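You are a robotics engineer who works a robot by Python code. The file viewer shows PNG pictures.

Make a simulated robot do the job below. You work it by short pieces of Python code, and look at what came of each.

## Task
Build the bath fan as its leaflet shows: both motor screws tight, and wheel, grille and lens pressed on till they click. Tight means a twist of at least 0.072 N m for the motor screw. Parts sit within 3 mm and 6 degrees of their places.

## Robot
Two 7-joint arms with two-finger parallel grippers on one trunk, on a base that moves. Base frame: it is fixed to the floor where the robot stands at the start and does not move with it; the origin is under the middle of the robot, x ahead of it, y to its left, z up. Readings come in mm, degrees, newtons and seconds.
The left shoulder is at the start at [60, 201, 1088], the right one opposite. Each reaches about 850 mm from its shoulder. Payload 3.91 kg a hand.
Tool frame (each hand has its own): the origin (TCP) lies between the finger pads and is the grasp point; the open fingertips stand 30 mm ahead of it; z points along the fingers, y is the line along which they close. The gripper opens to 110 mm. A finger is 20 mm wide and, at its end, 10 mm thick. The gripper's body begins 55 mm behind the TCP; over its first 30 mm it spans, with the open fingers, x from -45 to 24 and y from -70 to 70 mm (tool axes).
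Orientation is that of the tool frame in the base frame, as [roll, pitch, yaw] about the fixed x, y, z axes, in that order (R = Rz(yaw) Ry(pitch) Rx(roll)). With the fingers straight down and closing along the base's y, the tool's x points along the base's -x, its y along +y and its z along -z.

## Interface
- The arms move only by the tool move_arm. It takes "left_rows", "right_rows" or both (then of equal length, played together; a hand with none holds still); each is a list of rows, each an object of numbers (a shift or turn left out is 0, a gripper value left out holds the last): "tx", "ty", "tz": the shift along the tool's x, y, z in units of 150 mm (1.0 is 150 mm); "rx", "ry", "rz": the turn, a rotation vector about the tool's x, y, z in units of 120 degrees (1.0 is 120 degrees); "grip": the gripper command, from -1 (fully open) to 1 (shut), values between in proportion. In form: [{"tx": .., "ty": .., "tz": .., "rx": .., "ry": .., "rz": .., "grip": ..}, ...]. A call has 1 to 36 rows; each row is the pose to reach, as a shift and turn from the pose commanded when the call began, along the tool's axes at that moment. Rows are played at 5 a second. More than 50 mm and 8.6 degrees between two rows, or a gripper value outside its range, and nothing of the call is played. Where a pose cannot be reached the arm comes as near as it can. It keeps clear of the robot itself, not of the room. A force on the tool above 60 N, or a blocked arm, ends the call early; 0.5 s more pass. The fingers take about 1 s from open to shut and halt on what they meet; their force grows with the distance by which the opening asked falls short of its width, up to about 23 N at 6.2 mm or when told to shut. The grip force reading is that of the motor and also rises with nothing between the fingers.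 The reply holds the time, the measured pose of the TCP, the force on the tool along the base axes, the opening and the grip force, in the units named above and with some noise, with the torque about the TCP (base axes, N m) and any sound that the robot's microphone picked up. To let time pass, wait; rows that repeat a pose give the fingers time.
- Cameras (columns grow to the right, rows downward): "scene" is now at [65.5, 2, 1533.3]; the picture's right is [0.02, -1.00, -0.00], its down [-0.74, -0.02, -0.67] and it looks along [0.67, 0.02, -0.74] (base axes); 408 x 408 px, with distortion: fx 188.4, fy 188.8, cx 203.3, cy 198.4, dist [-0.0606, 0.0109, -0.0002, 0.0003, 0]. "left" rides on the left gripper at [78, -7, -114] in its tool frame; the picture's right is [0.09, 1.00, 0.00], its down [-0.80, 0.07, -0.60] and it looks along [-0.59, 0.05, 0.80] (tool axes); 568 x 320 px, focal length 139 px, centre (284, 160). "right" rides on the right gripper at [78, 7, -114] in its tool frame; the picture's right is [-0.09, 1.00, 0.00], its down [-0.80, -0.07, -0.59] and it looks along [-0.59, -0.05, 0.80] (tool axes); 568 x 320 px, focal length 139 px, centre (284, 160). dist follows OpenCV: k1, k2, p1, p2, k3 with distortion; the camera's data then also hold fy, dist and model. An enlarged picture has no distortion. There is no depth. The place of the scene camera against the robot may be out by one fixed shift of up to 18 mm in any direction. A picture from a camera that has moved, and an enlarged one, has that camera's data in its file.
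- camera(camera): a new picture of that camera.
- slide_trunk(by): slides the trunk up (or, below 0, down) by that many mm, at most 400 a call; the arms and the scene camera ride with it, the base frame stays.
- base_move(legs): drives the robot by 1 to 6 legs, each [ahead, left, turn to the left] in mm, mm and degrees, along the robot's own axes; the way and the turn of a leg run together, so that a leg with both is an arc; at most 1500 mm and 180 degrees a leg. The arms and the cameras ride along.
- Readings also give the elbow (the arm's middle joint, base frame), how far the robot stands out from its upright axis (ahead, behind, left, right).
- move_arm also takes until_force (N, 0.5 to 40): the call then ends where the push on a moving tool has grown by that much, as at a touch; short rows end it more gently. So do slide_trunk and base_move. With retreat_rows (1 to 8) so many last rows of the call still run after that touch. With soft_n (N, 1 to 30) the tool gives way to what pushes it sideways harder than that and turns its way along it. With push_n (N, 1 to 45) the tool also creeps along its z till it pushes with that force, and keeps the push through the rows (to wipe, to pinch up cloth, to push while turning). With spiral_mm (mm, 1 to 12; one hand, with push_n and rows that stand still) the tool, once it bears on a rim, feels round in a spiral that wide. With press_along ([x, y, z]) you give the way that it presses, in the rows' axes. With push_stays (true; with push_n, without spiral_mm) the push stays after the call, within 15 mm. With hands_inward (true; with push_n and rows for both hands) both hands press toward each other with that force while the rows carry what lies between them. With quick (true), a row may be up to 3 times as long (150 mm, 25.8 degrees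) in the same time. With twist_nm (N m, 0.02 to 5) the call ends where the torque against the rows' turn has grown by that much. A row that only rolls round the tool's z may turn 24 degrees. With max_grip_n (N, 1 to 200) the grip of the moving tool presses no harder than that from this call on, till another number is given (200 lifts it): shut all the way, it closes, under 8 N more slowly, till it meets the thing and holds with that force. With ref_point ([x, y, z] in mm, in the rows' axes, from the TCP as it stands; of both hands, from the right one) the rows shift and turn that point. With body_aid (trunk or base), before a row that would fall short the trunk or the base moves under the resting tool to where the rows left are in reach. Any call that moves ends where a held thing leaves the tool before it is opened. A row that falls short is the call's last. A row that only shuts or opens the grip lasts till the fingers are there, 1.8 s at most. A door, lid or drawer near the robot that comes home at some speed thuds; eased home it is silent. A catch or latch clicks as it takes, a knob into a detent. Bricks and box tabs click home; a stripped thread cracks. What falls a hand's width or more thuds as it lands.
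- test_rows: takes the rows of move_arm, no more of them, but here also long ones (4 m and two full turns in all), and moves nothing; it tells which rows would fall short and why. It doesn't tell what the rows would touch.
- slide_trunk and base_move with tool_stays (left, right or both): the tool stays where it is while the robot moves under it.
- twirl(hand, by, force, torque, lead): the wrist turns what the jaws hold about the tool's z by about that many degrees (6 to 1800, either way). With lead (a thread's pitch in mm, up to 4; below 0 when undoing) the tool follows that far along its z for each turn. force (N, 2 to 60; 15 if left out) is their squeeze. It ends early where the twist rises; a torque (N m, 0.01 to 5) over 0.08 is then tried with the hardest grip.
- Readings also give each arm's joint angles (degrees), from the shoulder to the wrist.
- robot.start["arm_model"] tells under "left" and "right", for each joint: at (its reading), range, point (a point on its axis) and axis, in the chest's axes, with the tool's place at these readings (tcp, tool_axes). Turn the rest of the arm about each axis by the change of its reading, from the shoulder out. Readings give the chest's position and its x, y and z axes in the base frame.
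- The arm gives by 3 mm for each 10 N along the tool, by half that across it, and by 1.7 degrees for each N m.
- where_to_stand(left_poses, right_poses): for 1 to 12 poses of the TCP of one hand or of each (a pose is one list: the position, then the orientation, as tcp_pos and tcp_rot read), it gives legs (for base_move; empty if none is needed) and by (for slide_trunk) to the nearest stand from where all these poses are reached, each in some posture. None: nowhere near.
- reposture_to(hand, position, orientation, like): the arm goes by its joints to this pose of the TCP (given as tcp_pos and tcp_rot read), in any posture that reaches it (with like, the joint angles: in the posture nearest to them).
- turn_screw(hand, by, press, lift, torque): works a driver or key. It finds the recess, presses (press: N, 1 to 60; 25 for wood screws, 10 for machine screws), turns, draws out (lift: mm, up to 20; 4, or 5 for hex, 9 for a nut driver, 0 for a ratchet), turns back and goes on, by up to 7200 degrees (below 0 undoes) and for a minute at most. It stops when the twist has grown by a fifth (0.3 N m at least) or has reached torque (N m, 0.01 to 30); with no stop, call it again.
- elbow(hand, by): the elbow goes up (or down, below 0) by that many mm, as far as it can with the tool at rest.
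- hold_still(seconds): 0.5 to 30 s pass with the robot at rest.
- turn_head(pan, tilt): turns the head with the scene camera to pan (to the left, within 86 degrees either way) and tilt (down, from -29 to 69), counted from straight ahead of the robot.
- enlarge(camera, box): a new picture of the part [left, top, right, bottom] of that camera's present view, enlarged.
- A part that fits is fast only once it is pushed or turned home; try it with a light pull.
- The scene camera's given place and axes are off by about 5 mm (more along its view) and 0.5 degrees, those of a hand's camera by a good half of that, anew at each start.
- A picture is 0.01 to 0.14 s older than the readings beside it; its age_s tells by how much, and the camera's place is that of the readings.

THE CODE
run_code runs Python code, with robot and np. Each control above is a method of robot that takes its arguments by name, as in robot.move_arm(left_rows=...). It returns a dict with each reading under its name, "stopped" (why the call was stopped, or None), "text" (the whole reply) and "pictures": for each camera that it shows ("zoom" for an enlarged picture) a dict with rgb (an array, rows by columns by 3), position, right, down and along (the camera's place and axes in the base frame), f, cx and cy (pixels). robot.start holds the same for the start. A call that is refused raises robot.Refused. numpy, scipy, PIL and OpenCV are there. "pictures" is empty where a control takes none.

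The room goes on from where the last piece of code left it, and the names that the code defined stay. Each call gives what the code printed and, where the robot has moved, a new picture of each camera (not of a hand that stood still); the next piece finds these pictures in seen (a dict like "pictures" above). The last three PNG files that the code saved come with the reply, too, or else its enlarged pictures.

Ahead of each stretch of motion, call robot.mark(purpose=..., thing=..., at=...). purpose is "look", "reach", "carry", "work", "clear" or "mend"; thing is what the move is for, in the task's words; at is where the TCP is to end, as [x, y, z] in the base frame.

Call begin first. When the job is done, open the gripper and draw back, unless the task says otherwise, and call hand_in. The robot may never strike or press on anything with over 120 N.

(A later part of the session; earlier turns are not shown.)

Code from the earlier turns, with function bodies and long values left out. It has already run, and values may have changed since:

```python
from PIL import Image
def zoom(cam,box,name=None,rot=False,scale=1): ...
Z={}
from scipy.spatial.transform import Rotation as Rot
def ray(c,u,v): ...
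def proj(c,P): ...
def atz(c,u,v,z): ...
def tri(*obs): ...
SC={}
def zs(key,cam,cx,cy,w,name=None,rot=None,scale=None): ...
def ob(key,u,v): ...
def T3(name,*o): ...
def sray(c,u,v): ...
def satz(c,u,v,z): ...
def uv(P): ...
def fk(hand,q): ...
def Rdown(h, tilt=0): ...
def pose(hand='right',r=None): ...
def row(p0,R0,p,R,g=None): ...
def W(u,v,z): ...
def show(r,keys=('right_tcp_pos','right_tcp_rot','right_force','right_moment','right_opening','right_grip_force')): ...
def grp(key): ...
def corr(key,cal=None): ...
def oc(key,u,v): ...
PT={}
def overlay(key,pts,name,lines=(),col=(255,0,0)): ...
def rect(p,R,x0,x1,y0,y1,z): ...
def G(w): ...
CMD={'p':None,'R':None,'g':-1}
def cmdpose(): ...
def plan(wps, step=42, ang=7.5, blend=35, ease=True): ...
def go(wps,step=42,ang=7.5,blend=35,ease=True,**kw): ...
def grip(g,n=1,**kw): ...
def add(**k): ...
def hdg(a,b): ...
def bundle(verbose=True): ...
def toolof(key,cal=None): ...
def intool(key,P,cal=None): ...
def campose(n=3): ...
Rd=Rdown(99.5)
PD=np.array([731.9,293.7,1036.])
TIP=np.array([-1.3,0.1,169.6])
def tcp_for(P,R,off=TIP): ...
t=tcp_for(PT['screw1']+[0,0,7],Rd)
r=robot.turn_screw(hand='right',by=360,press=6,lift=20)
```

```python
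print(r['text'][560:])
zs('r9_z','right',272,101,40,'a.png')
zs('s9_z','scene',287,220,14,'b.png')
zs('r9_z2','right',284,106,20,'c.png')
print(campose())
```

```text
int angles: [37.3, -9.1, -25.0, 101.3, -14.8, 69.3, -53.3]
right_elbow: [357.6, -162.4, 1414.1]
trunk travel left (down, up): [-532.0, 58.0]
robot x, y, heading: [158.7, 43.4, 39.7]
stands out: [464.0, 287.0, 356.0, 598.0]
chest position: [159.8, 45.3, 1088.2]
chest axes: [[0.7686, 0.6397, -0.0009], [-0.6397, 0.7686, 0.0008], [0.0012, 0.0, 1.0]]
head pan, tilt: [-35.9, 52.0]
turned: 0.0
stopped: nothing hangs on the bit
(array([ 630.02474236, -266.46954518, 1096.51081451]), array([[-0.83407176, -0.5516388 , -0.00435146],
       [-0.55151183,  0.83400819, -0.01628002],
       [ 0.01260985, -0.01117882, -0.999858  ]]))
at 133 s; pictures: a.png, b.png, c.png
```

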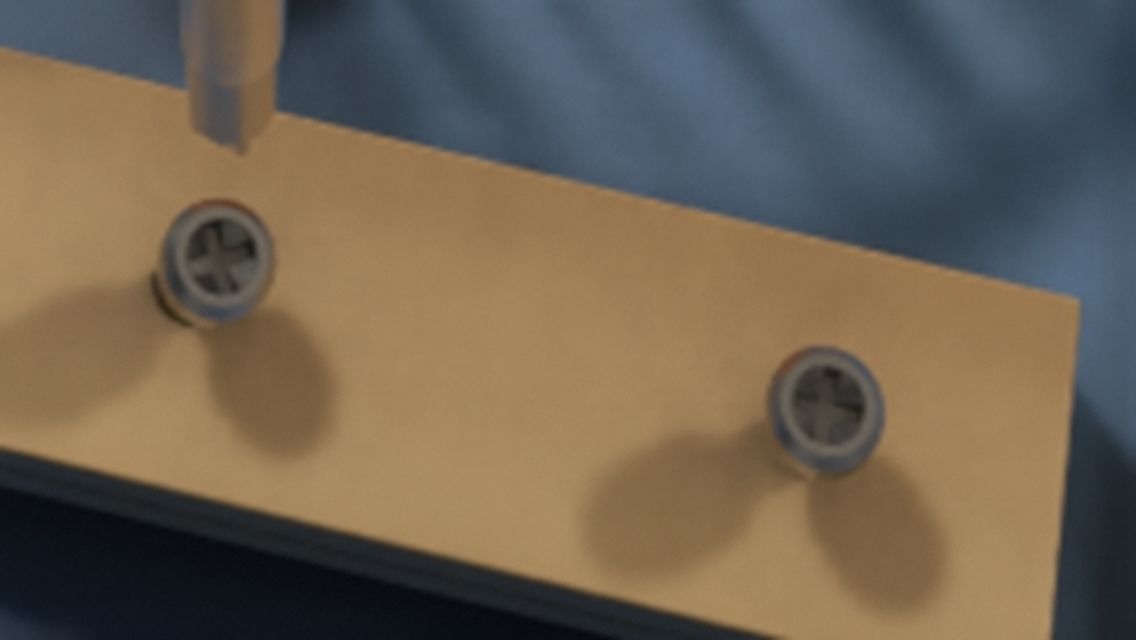

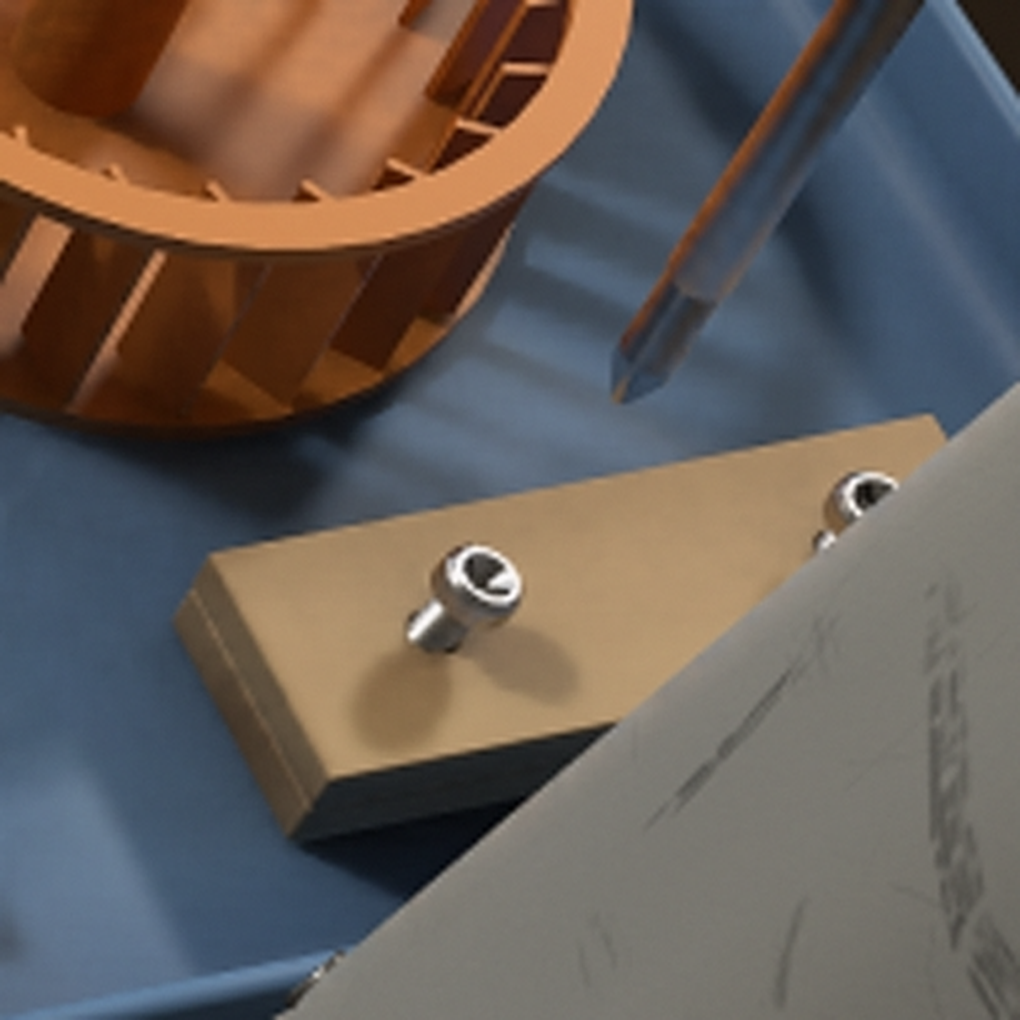

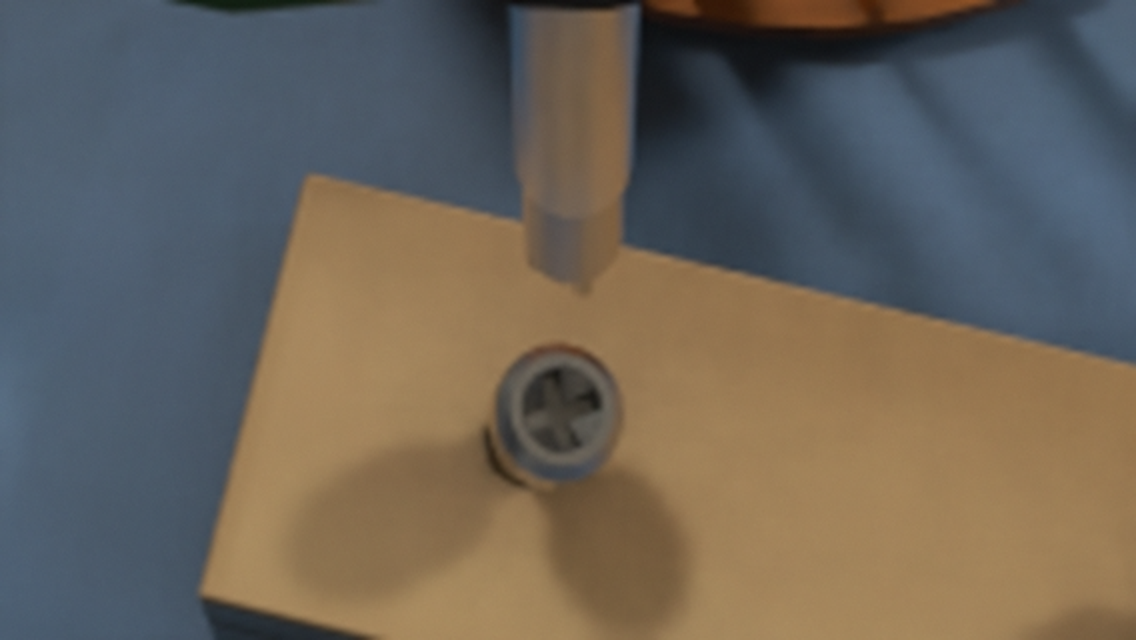

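```python
add(s1b=[('r9_z',220,257),('s9_tip',513,677)],screw2=('r9_z',828,404),tip9=[('r9_z',234,152),('s9_tip',606,555)],plFR=[('r9_tip',195,333),('s9_tip',137,849)],hub=('s9_tip',278,231),
    bkBL=[('r9_tip',466,250),('s9_tip',324,662),('r8_tip',630,184),('s8_tip',324,662),('s2_wheel',447,671)],bkFL=[('r9_tip',423,417),('s9_tip',402,817),('r8_tip',462,216),('s8_tip',402,817),('s2_wheel',511,797)],
    bkBR=[('r9_tip',947,361),('s9_tip',820,564),('r8_wheel',463,561),('s2_wheel',845,595)],bkFR=[('r9_tip',932,540),('r8_wheel',373,583),('s2_wheel',921,717)])
bundle(['tip9','screw1','s1b','screw2','bkBL','bkFL','bkBR','bkFR'])
for k in '789': print(intool('r%s_tip'%k,PT['tip'+k]).round(2))
bc=np.mean([PT[k] for k in('bkBL','bkFL','bkBR','bkFR')],0); ax=(PT['bkBL']+PT['bkFL']-PT['bkBR']-PT['bkFR']); ax/=np.linalg.norm(ax)
print('holes',bc+25*ax,bc-25*ax, atz(*oc('s9_tip',476,715),bc[2]))
print(toolof('r9_tip')[0])
```

```text
cost 98.2 n 265 right [-0.49  1.63 -0.09  0.29  0.15 -0.24] sd [0.31 1.22 1.59 0.09 0.08 0.08]
tip9 [ 629.5 -268.   926.5] [0.6 0.6 2.1] [0.3, 1.3]
screw1 [ 630.1 -264.6  888.7] [0.6 0.6 2.1] [0.2, 0.6, 0.3, 0.5, 0.5, 0.5]
s1b [ 630.7 -266.6  889.3] [0.6 0.6 2.1] [0.1, 0.2]
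screw2 [ 643.9 -312.3  888.8] [0.7 0.7 2.1] [0.1, 0.2, 0.1, 0.3, 0.7, 0.2]
bkBL [ 638.6 -241.6  878.2] [0.6 0.6 2.1] [0.4, 0.4, 0.8, 0.4, 0.4]
bkFL [ 610.4 -249.2  877.7] [0.6 0.6 2.1] [1.1, 0.3, 0.3, 0.3, 0.4]
bkBR [ 663.7 -327.3  877.8] [0.7 0.7 2.1] [0.3, 0.2, 0.6, 0.2]
bkFR [ 635.4 -335.8  877.2] [0.7 0.7 2.2] [0.2, 0.3, 0.1]
[ -0.97  -0.25 171.26]
[-4.0000e-01 -1.0000e-01  1.7119e+02]
[-4.6000e-01  1.1000e-01  1.7009e+02]
holes [ 630.02152068 -264.47777412  877.84407979] [ 644.00456    -312.48204665  877.59024926] [ 630.43665096 -264.65005695  877.71716453]
[ 630.01939505 -265.61617363 1096.52716226]
at 133 s; pictures: none, as the robot has not moved
```

```python
def stack(key,cam,cx,cy,w,n=6):
    A=[]
    for i in range(n): A.append(zs(key,cam,cx,cy,w)['rgb'].astype(float))
    Z[key]['rgb']=np.mean(A,0).round().astype(np.uint8); return Z[key]
def crop(key,u,v,hw,name=None,k=None,gam=0.7):
    rot,s=SC[key]; im=Image.fromarray(Z[key]['rgb'])
    if rot: im=im.rotate(180)
    k=k or 450/hw
    a=np.array(im.resize((int(2*hw*k),int(2*hw*k)),Image.BICUBIC,box=((u-hw)/s,(v-hw)/s,(u+hw)/s,(v+hw)/s))).astype(float)
    lo,hi=np.percentile(a,[0.2,99.8]); a=(np.clip((a-lo)/(hi-lo),0,1)**gam*255).astype(np.uint8)
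    if name: Image.fromarray(a).save(name)
    return a
stack('r9_z2','right',284,106,20); stack('s9_z','scene',287,220,14)
crop('r9_z2',565,330,170,'a.png'); crop('s9_z',655,340,90,'b.png'); crop('l7_tip',530,315,60,'c.png')
for k,a,b in [('r9_z2',(528,425),(598,398)),('r9_z2',(572,450),(547,375)),('r9_z',(793,404),(864,407)),('r9_z',(822,445),(830,365))]:
    print(hdg(atz(*oc(k,*a),888),atz(*oc(k,*b),888))%90)
```

```text
49.05672929703764
48.19289589871107
26.65281038410827
17.74481049391501
at 133 s; pictures: a.png, b.png, c.png
```

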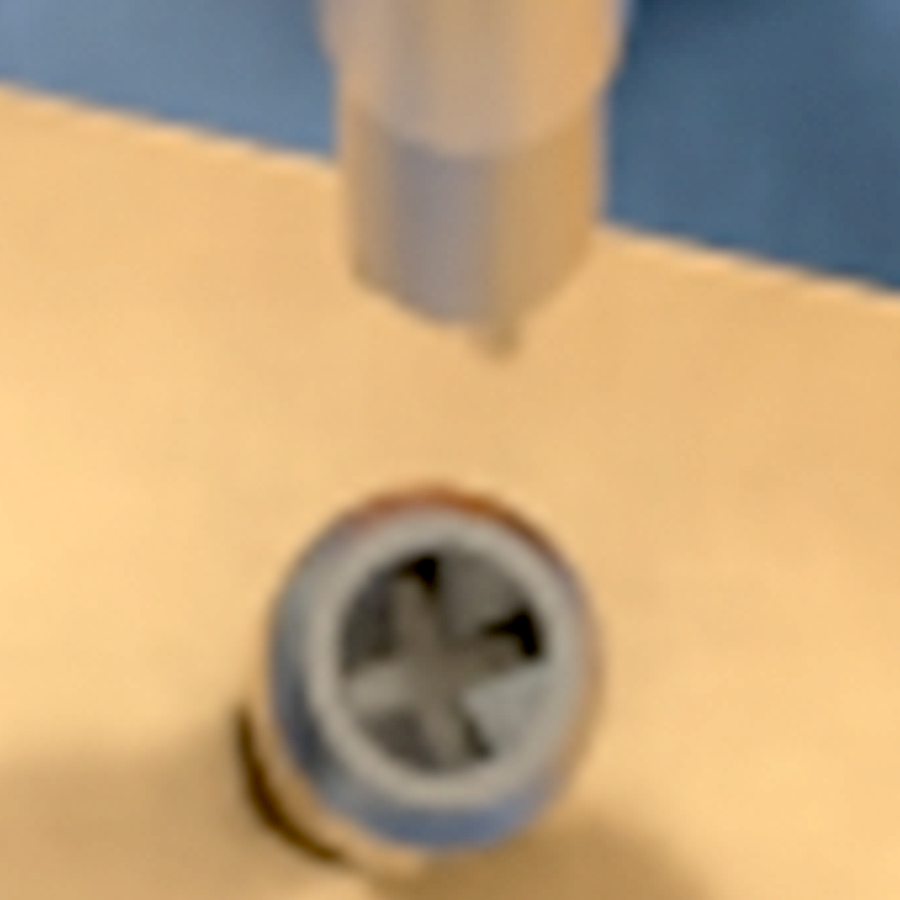

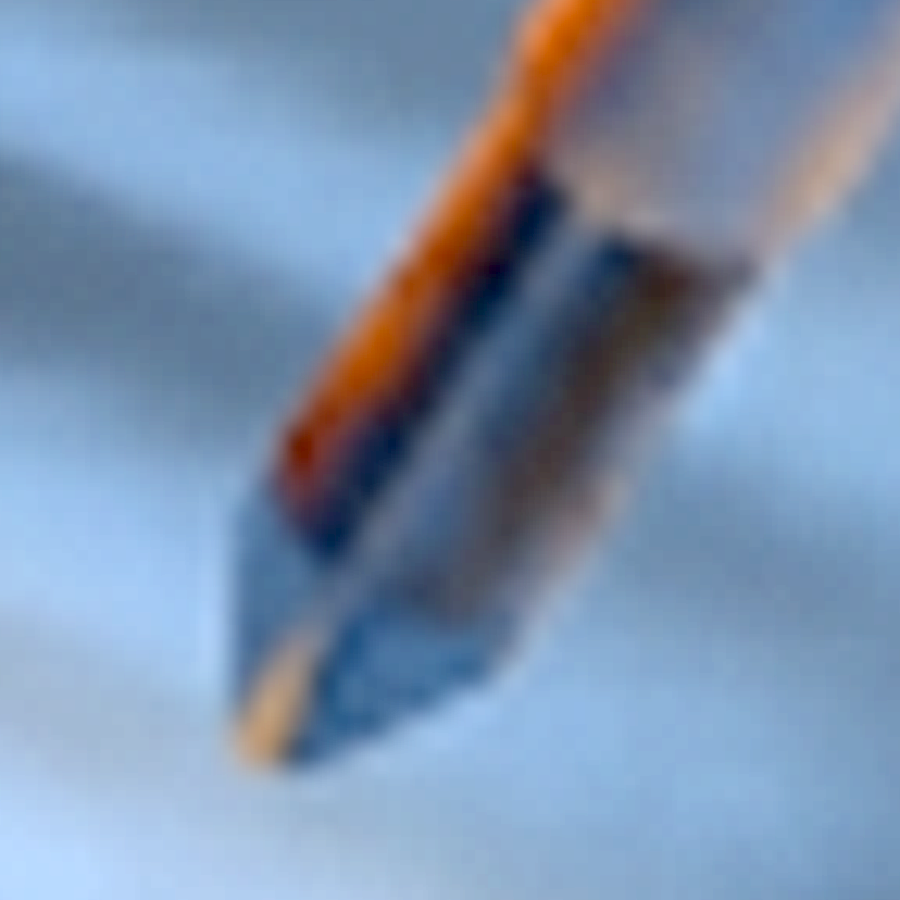

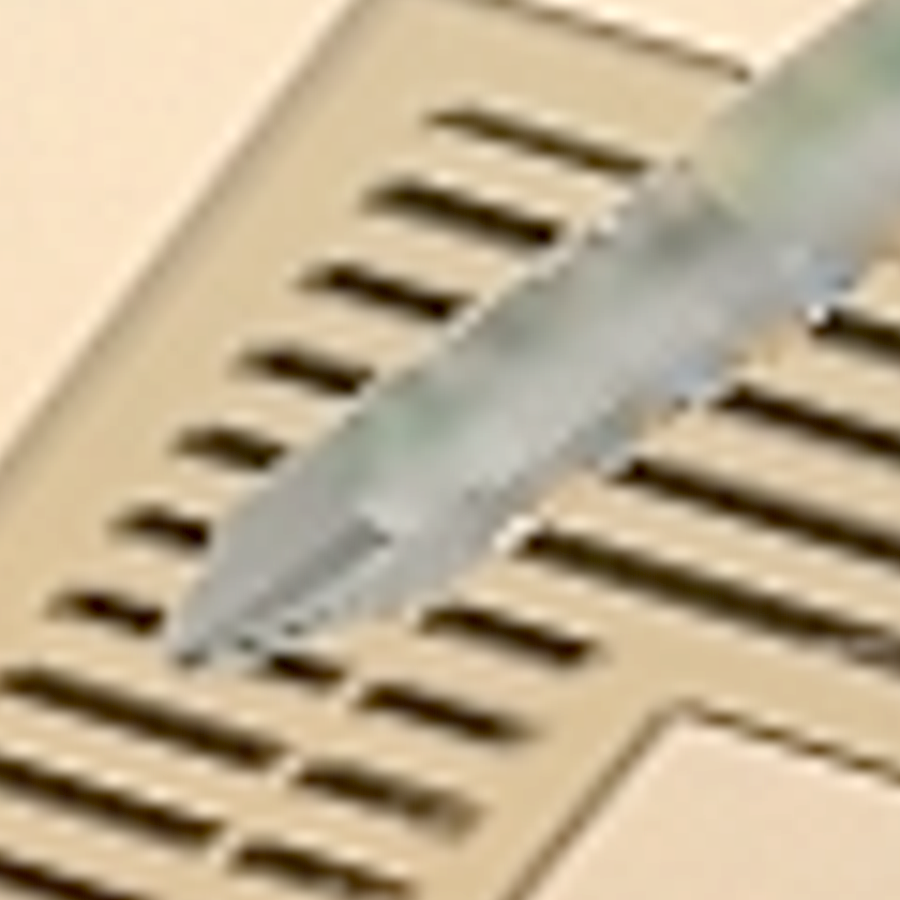

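```python
TIP=np.array([-0.5,-0.1,171.0])
p,R=pose(); CMD['p'],CMD['R']=p,R
R10=Rdown(37); d=np.array([630.6,-266.2,891.5])-np.array([629.8,-268.2,926.0])
t=tcp_for(p+R@TIP+d,R10)
robot.mark(purpose='mend',thing='motor screw',at=list(t))
r=go([(t,R10)],step=15)
zs('r10_z','right',284,106,20,'a.png')
zs('s10_z','scene',287,220,14,'b.png')
```

```text
4 rows
stopped: None {'tcp_pos': [630.7, -266.9, 1060.8], 'tcp_rot': [179.9, -0.2, -142.9], 'force': [0.5, -0.6, -4.4], 'moment': [0.03, 0.01, 0.01], 'opening': 41.9, 'grip_force': 23.0}
   right joints allow a turn about the tool's z of : [230.0, -110.0]
  err [ 0.3  0.  -0.6]
at 134 s; pictures: scene, right, a.png, b.png
```

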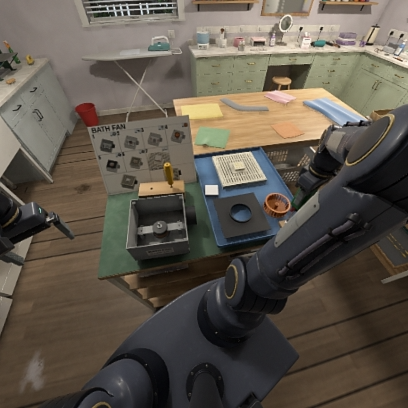

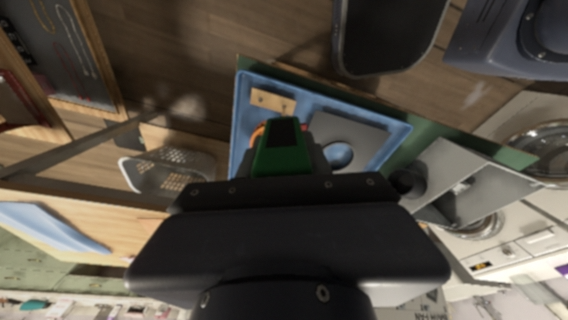

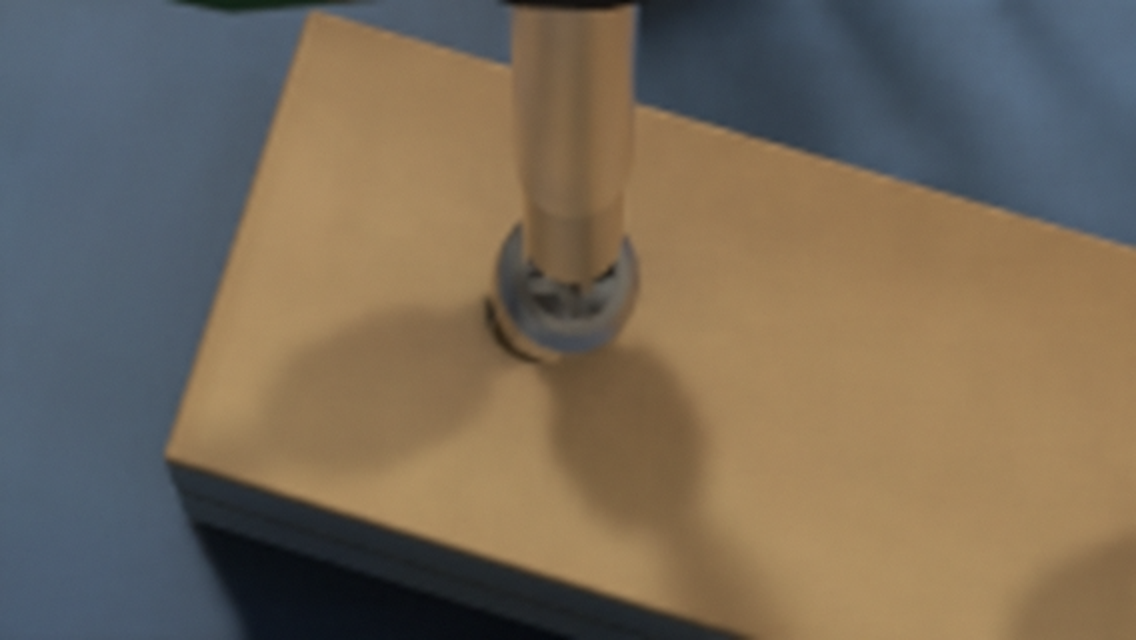

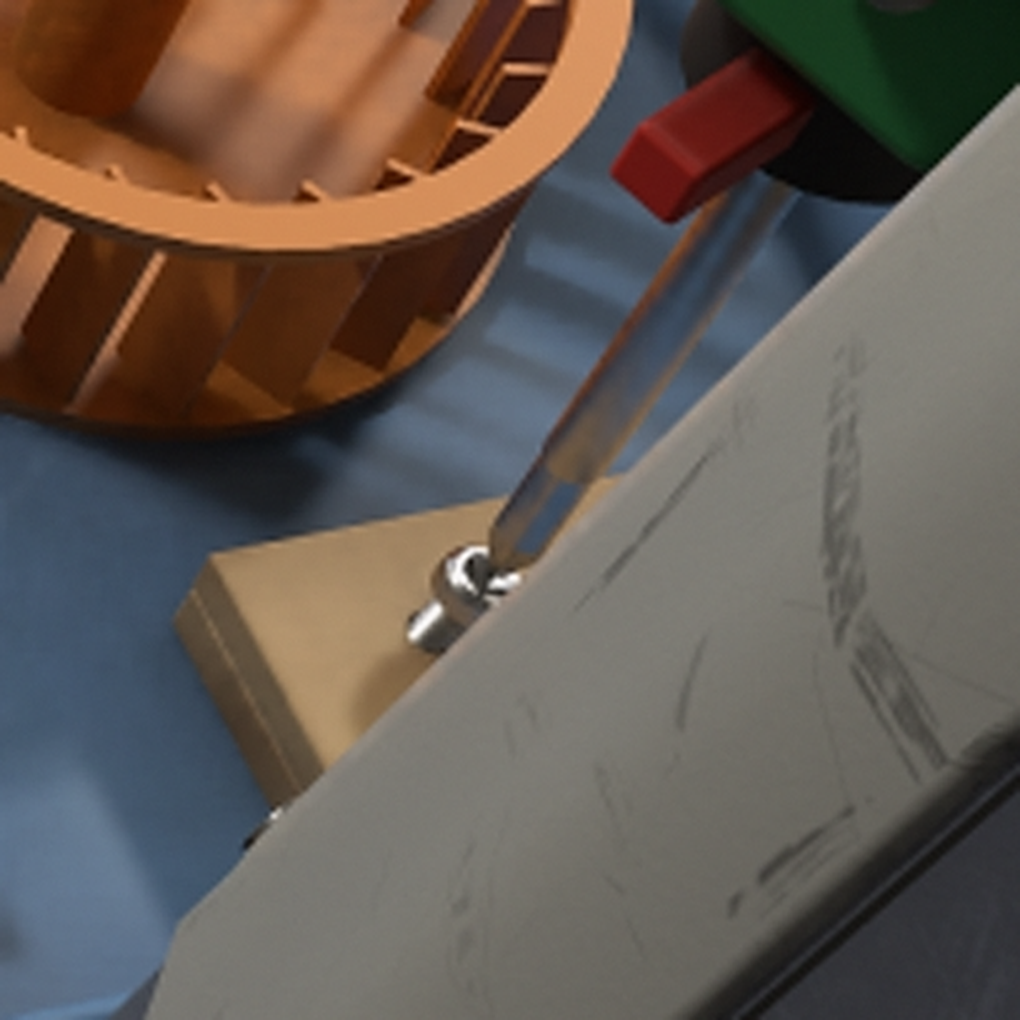

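```python
c10=CMD['p'].copy()
robot.mark(purpose='work',thing='motor screw',at=list(c10+[-0.6,2.1,-4.5]))
r=go([(c10+[0,0.3,-2],R10),(c10+[-0.6,2.1,-3.3],R10),(c10+[-0.6,2.1,-4.5],R10)],step=1.2,ease=False,blend=0.3)
zs('r11_z','right',284,106,20,'a.png')
zs('s11_z','scene',287,220,14,'b.png')
print(campose()[0])
```

```text
5 rows
stopped: None {'tcp_pos': [629.6, -264.0, 1056.6], 'tcp_rot': [179.9, -0.2, -142.9], 'force': [-1.4, -0.3, -2.9], 'moment': [-0.03, -0.03, 0.01], 'opening': 41.9, 'grip_force': 22.6}
   right joints allow a turn about the tool's z of : [230.0, -110.0]
  err [-0.2  0.8 -0.3]
[ 629.20755566 -264.20786306 1055.89324266]
at 136 s; pictures: scene, right, a.png, b.png
```

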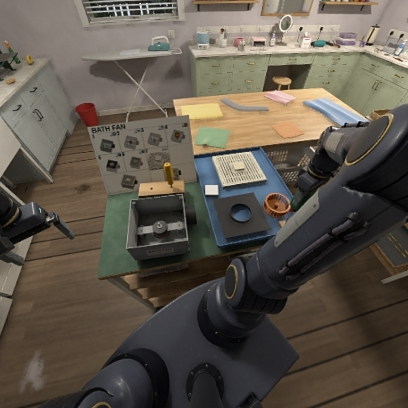

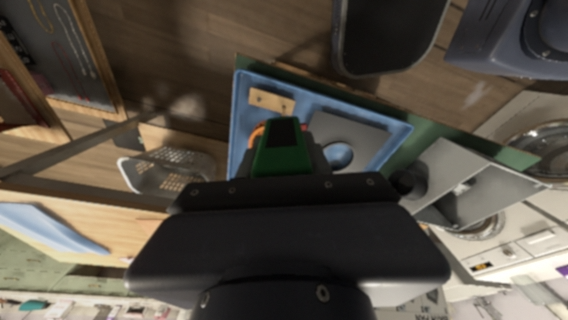

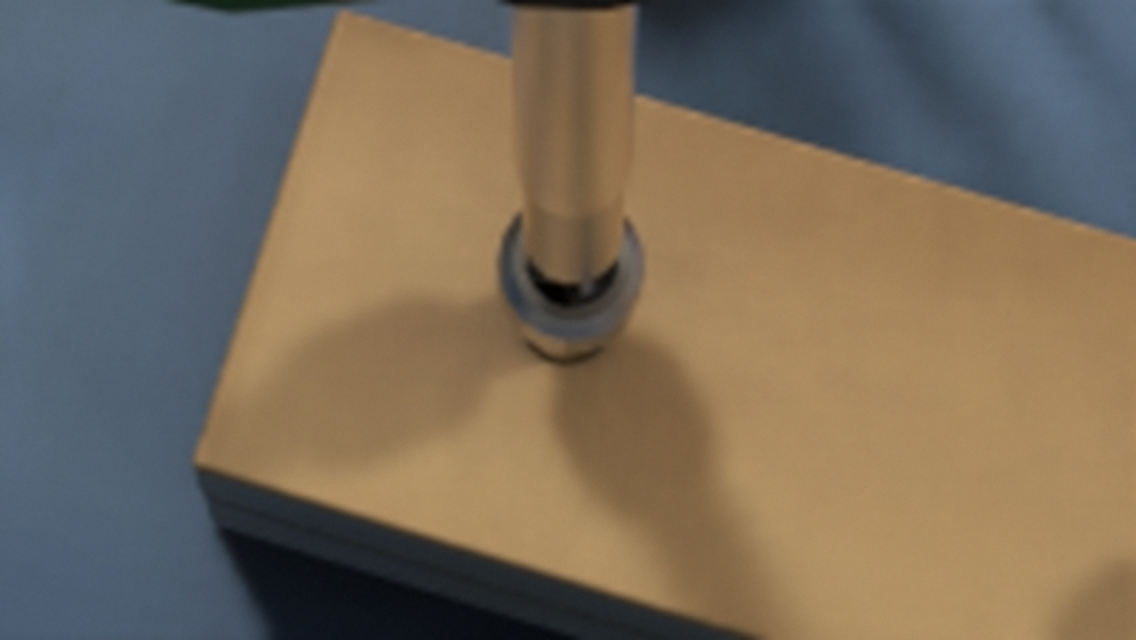

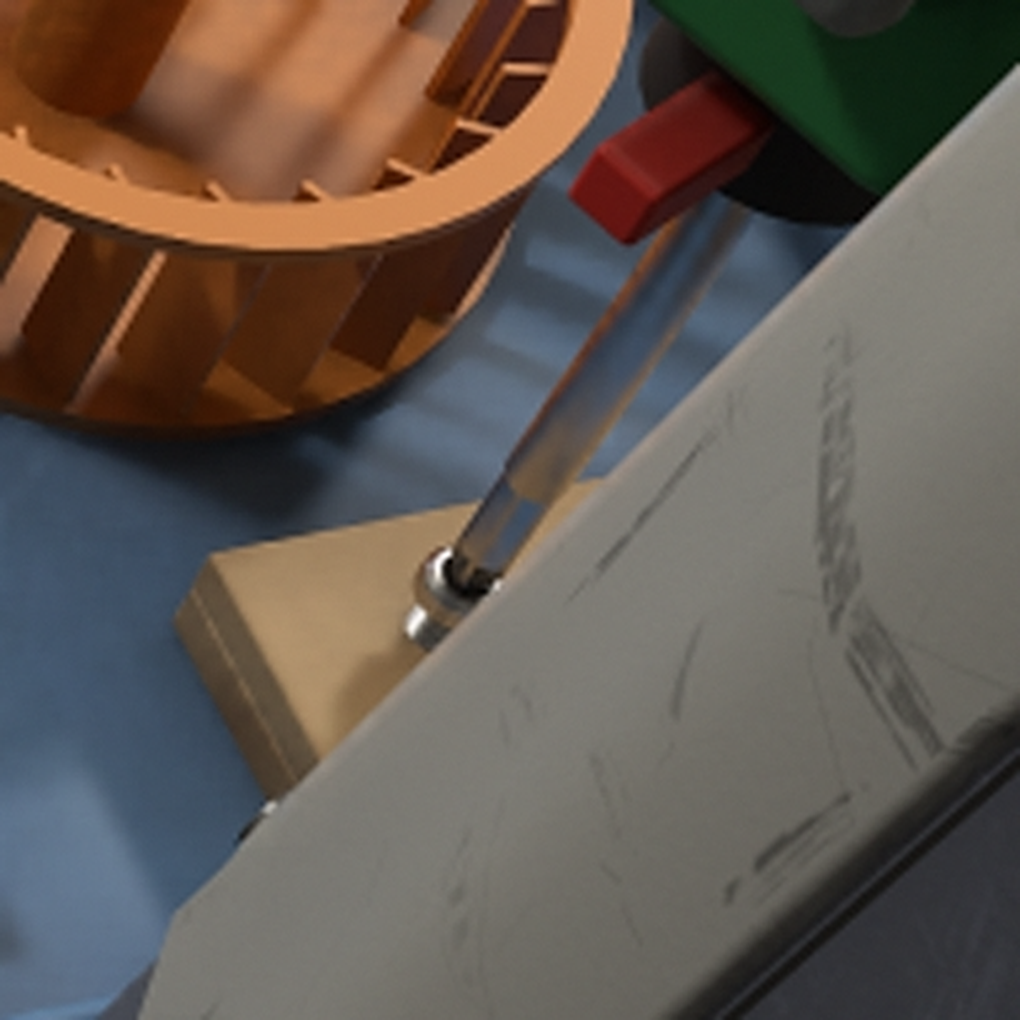

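```python
c11=CMD['p'].copy()
robot.mark(purpose='work',thing='motor screw',at=list(c11+[0,0,24]))
r=go([(c11+[0,0,-1.2],R10)],ease=False)
zs('s12a_z','scene',287,220,14,'c.png')
r=go([(c11+[0,0,24],R10)],step=5)
zs('r12_z','right',284,106,20,'a.png')
zs('s12_z','scene',287,220,14,'b.png')
```

```text
1 rows
stopped: None {'tcp_pos': [629.8, -264.1, 1056.4], 'tcp_rot': [179.9, -0.1, -142.9], 'force': [0.0, 1.6, -1.7], 'moment': [0.05, 0.02, -0.01], 'opening': 41.9, 'grip_force': 22.7}
   right joints allow a turn about the tool's z of : [230.0, -110.0]
  err [-0.   0.7  0.7]
8 rows
stopped: None {'tcp_pos': [630.3, -265.1, 1081.7], 'tcp_rot': [-180.0, -0.1, -142.9], 'force': [0.0, -0.8, -2.9], 'moment': [-0.02, 0.03, 0.01], 'opening': 41.9, 'grip_force': 22.6}
   right joints allow a turn about the tool's z of : [230.0, -120.0]
  err [ 0.5 -0.3  0.8]
at 138 s; pictures: scene, right, c.png, a.png, b.png
```

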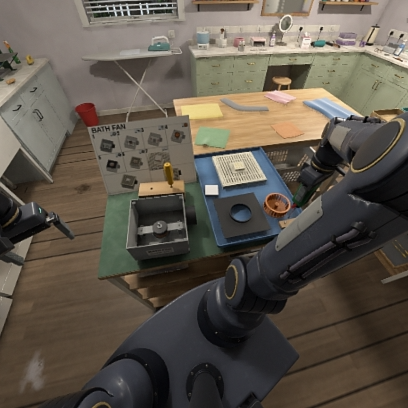

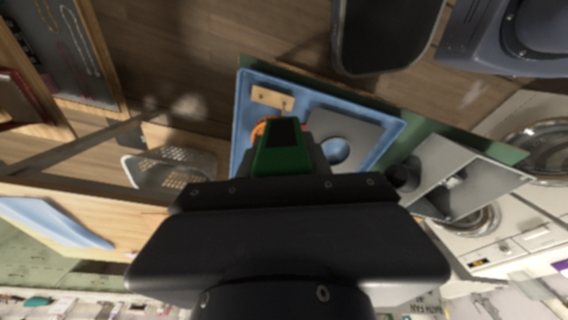

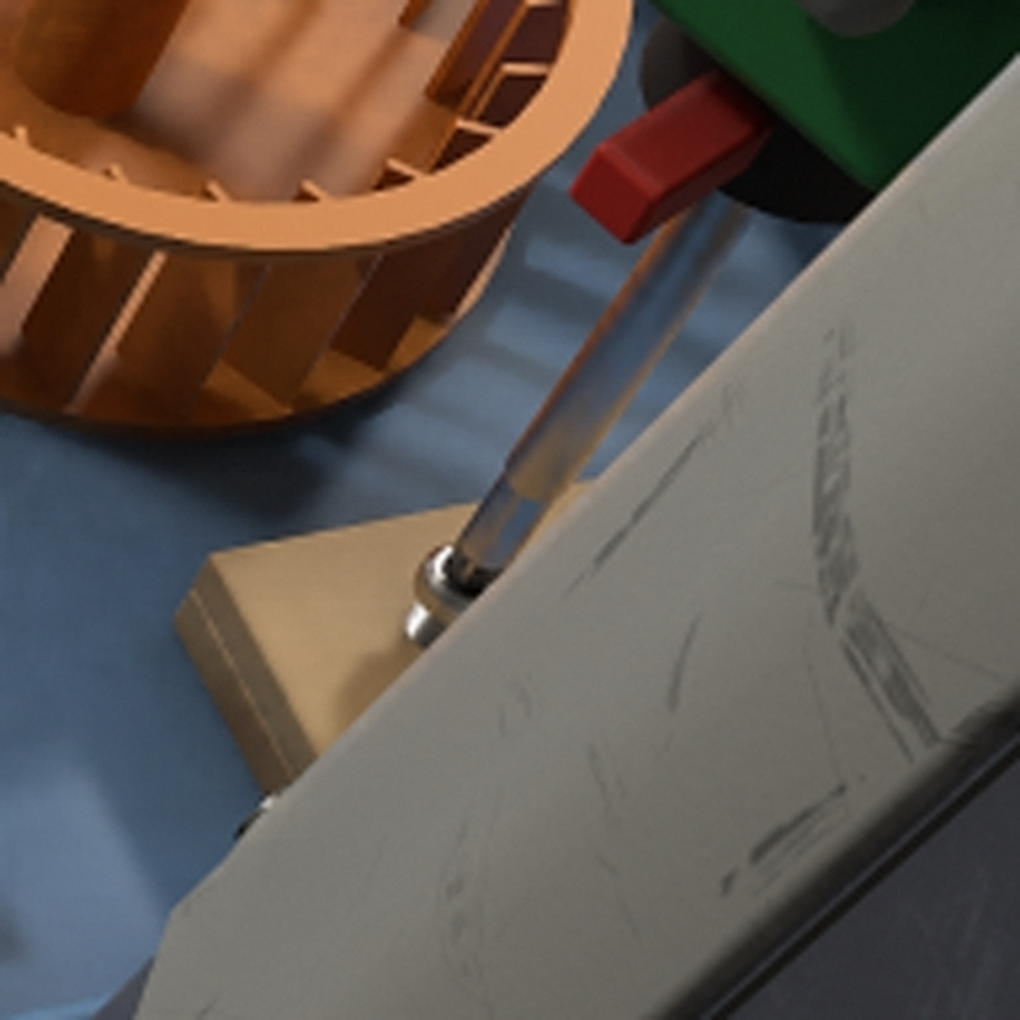

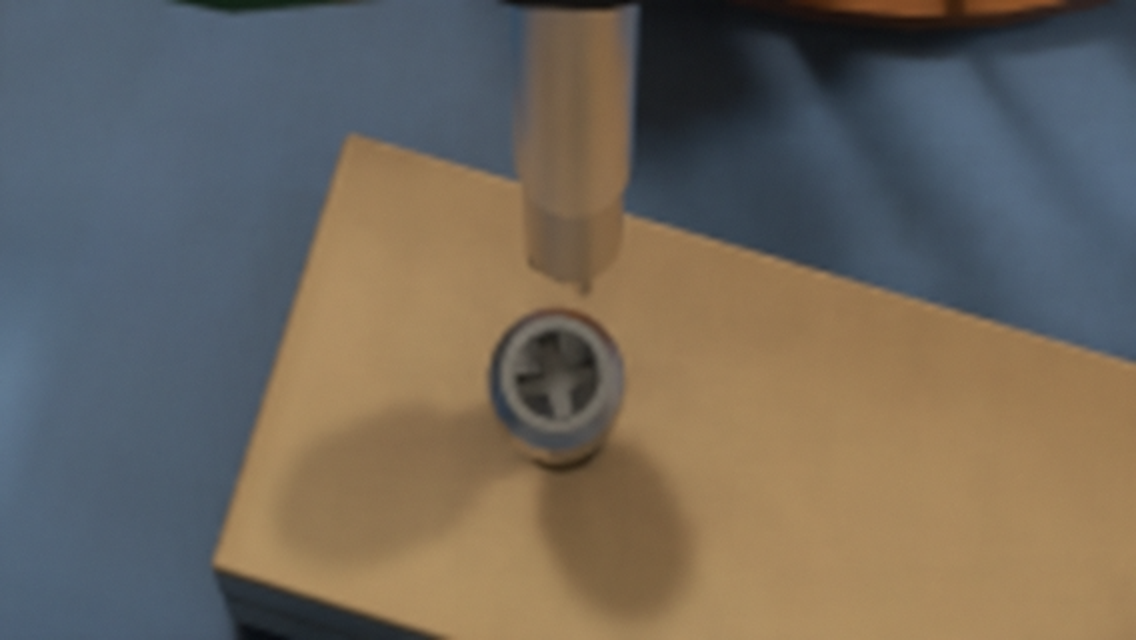

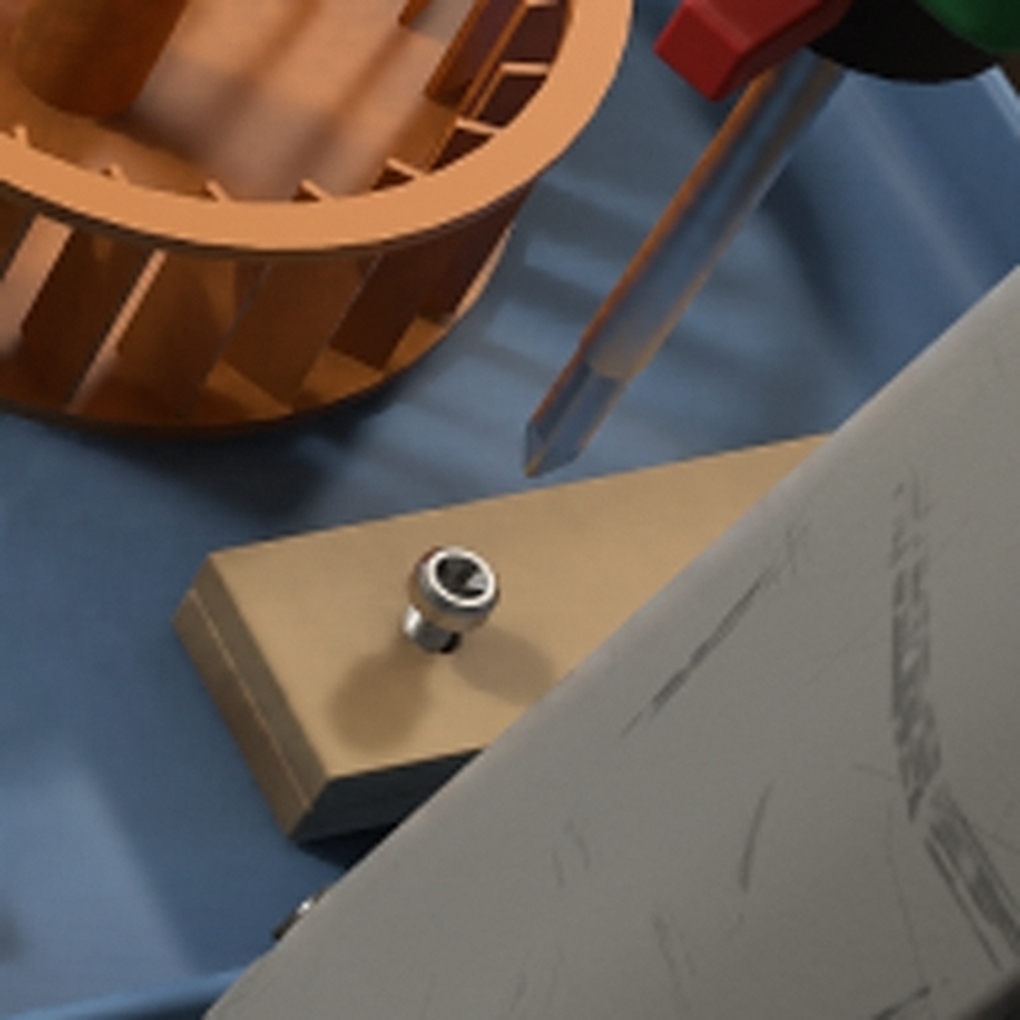

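```python
c13=c11+[0.2,-0.6,0]
robot.mark(purpose='mend',thing='motor screw',at=list(c13))
r=go([(c11+[0,0,3],R10),(c13,R10)],step=12,blend=1)
r=robot.move_arm(right_rows=[dict(rz=a/120) for a in (0,0,0,5,10,15,10,5,0,0)],push_n=7); show(r)
zs('s13a_z','scene',287,220,14,'c.png')
pz=campose()[0]; print(pz)
r=robot.move_arm(right_rows=[dict(tz=-d/150) for d in (1,2.5,4,6,7.5)]); show(r); print(campose()[0])
zs('r13_z','right',284,106,20,'a.png')
zs('s13_z','scene',287,220,14,'b.png')
```

```text
4 rows
stopped: None {'tcp_pos': [629.7, -264.1, 1056.3], 'tcp_rot': [179.9, -0.2, -142.9], 'force': [-0.6, 0.4, -2.7], 'moment': [-0.01, 0.01, 0.02], 'opening': 41.9, 'grip_force': 22.6}
   right joints allow a turn about the tool's z of : [230.0, -110.0]
  err [-0.3  1.3 -0.6]
stopped: None {'tcp_pos': [628.8, -264.9, 1056.2], 'tcp_rot': [-179.9, -0.1, -143.0], 'force': [-0.9, -0.4, 3.7], 'moment': [-0.02, 0.06, 0.05], 'opening': 41.9, 'grip_force': 23.0}
   right joints allow a turn about the tool's z of : [230.0, -110.0]
[ 629.75330865 -265.71229188 1055.23801455]
stopped: None {'tcp_pos': [629.7, -265.3, 1061.6], 'tcp_rot': [-179.9, 0.0, -143.1], 'force': [-0.9, 0.4, -2.4], 'moment': [0.02, 0.0, 0.01], 'opening': 41.9, 'grip_force': 22.7}
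   right joints allow a turn about the tool's z of : [230.0, -110.0]
[ 629.9471662  -264.03143907 1061.48437259]
at 144 s; pictures: scene, right, c.png, a.png, b.png
```

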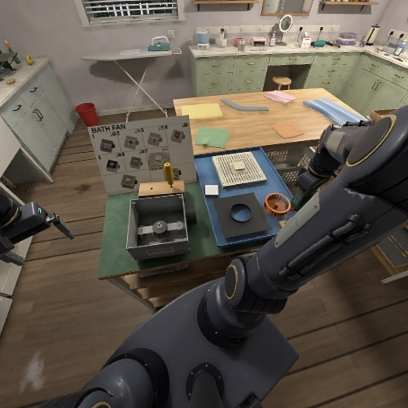

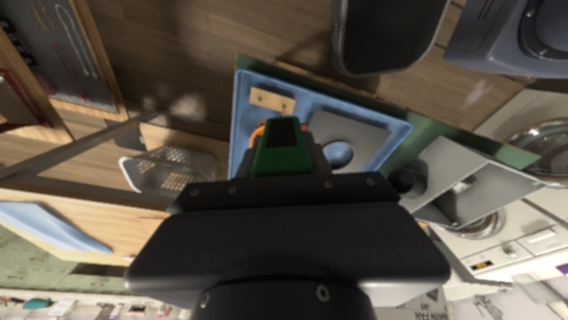

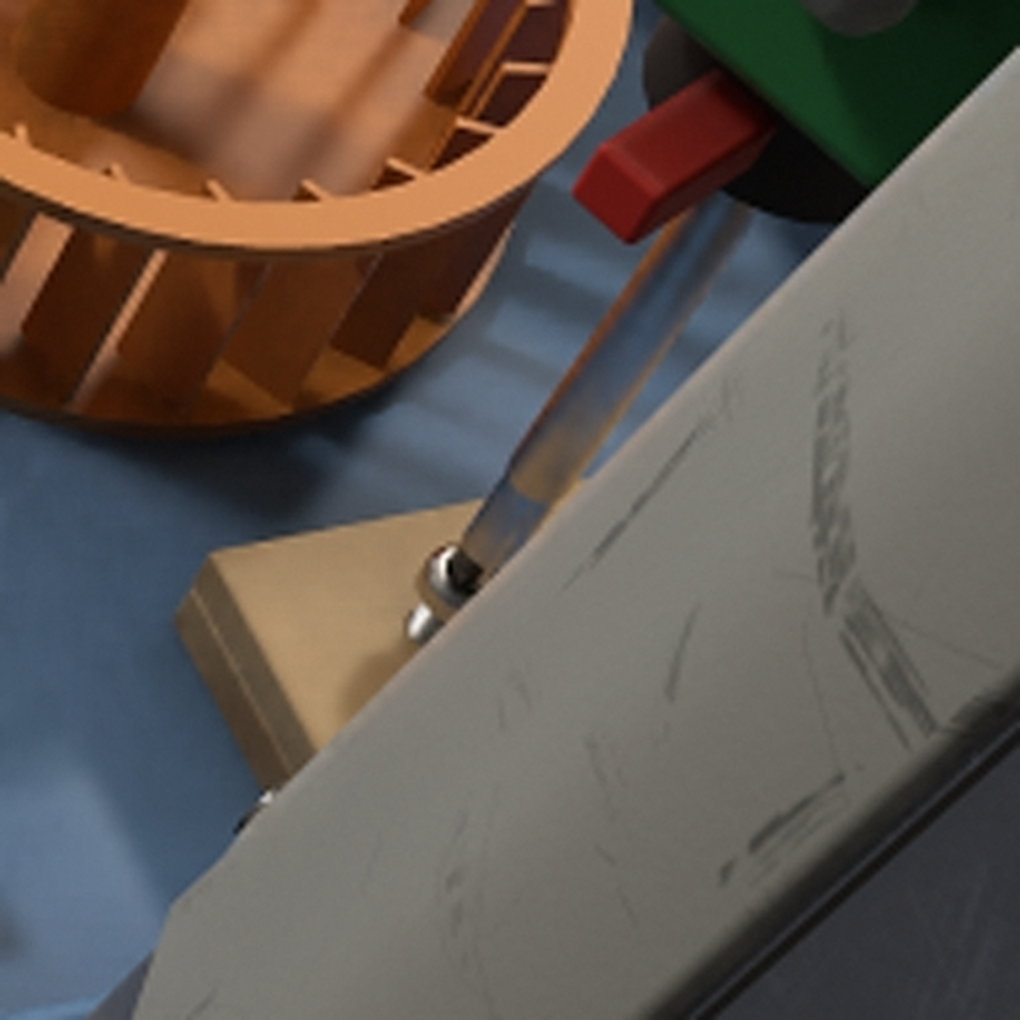

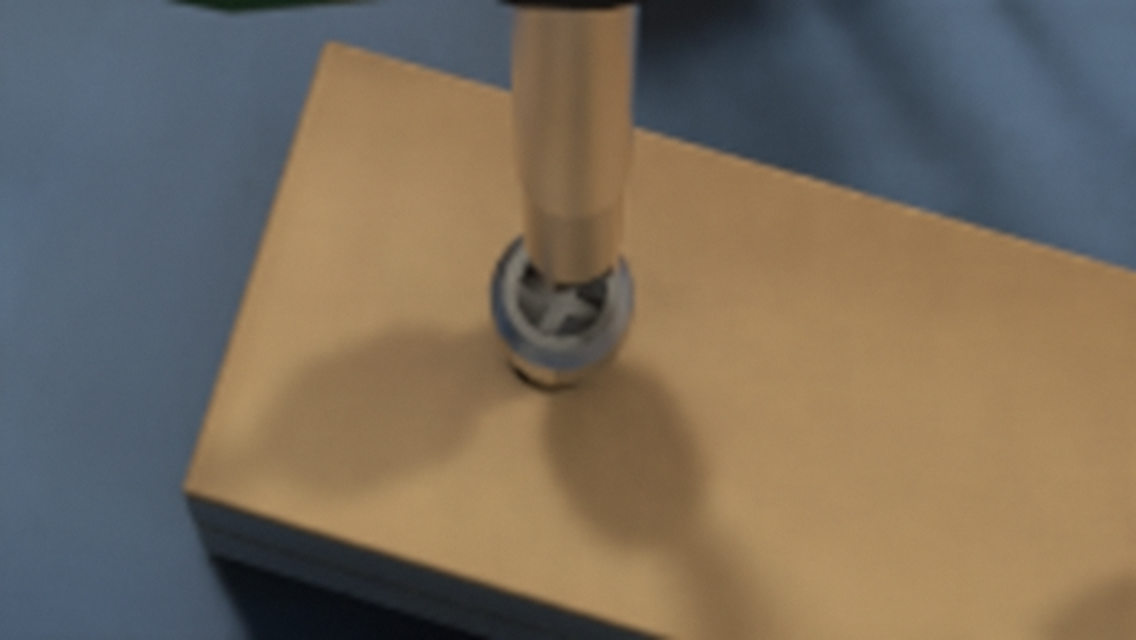

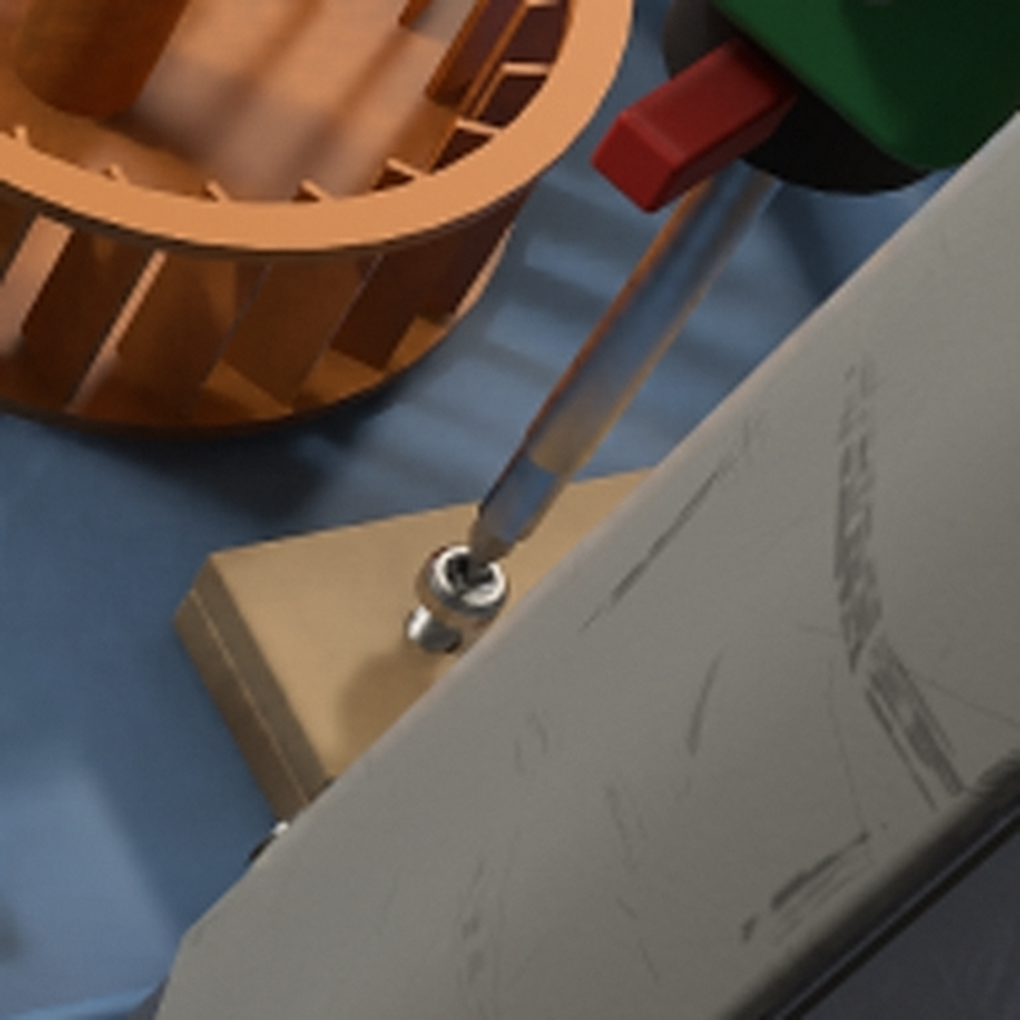

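```python
CMD['p']=np.array([c13[0],c13[1]+0.4,1061.5]); CMD['R']=Rot.from_euler('xyz',[179.95,-0.12,-142.95],degrees=True).as_matrix()
robot.mark(purpose='mend',thing='electric driver',at=list(PD))
r=go([([630,-262,1120],R10),([640,130,1160],Rdown(92)),([700,280,1160],Rd),([732,293.2,1150],Rd),([732,293.2,1107],Rd)],blend=40)
zs('r14_z','right',284,106,20,'a.png')
zs('l14_tip','left',150,160,60,'b.png')
```

```text
19 rows
stopped: None {'tcp_pos': [730.6, 295.5, 1109.8], 'tcp_rot': [-179.8, 0.1, -80.6], 'force': [-0.5, -0.4, -4.1], 'moment': [-0.02, 0.0, 0.0], 'opening': 41.9, 'grip_force': 22.6}
   right joints allow a turn about the tool's z of : [230.0, -140.0]
  err [-1.4  2.3  2.8]
at 149 s; pictures: scene, right, a.png, b.png
```

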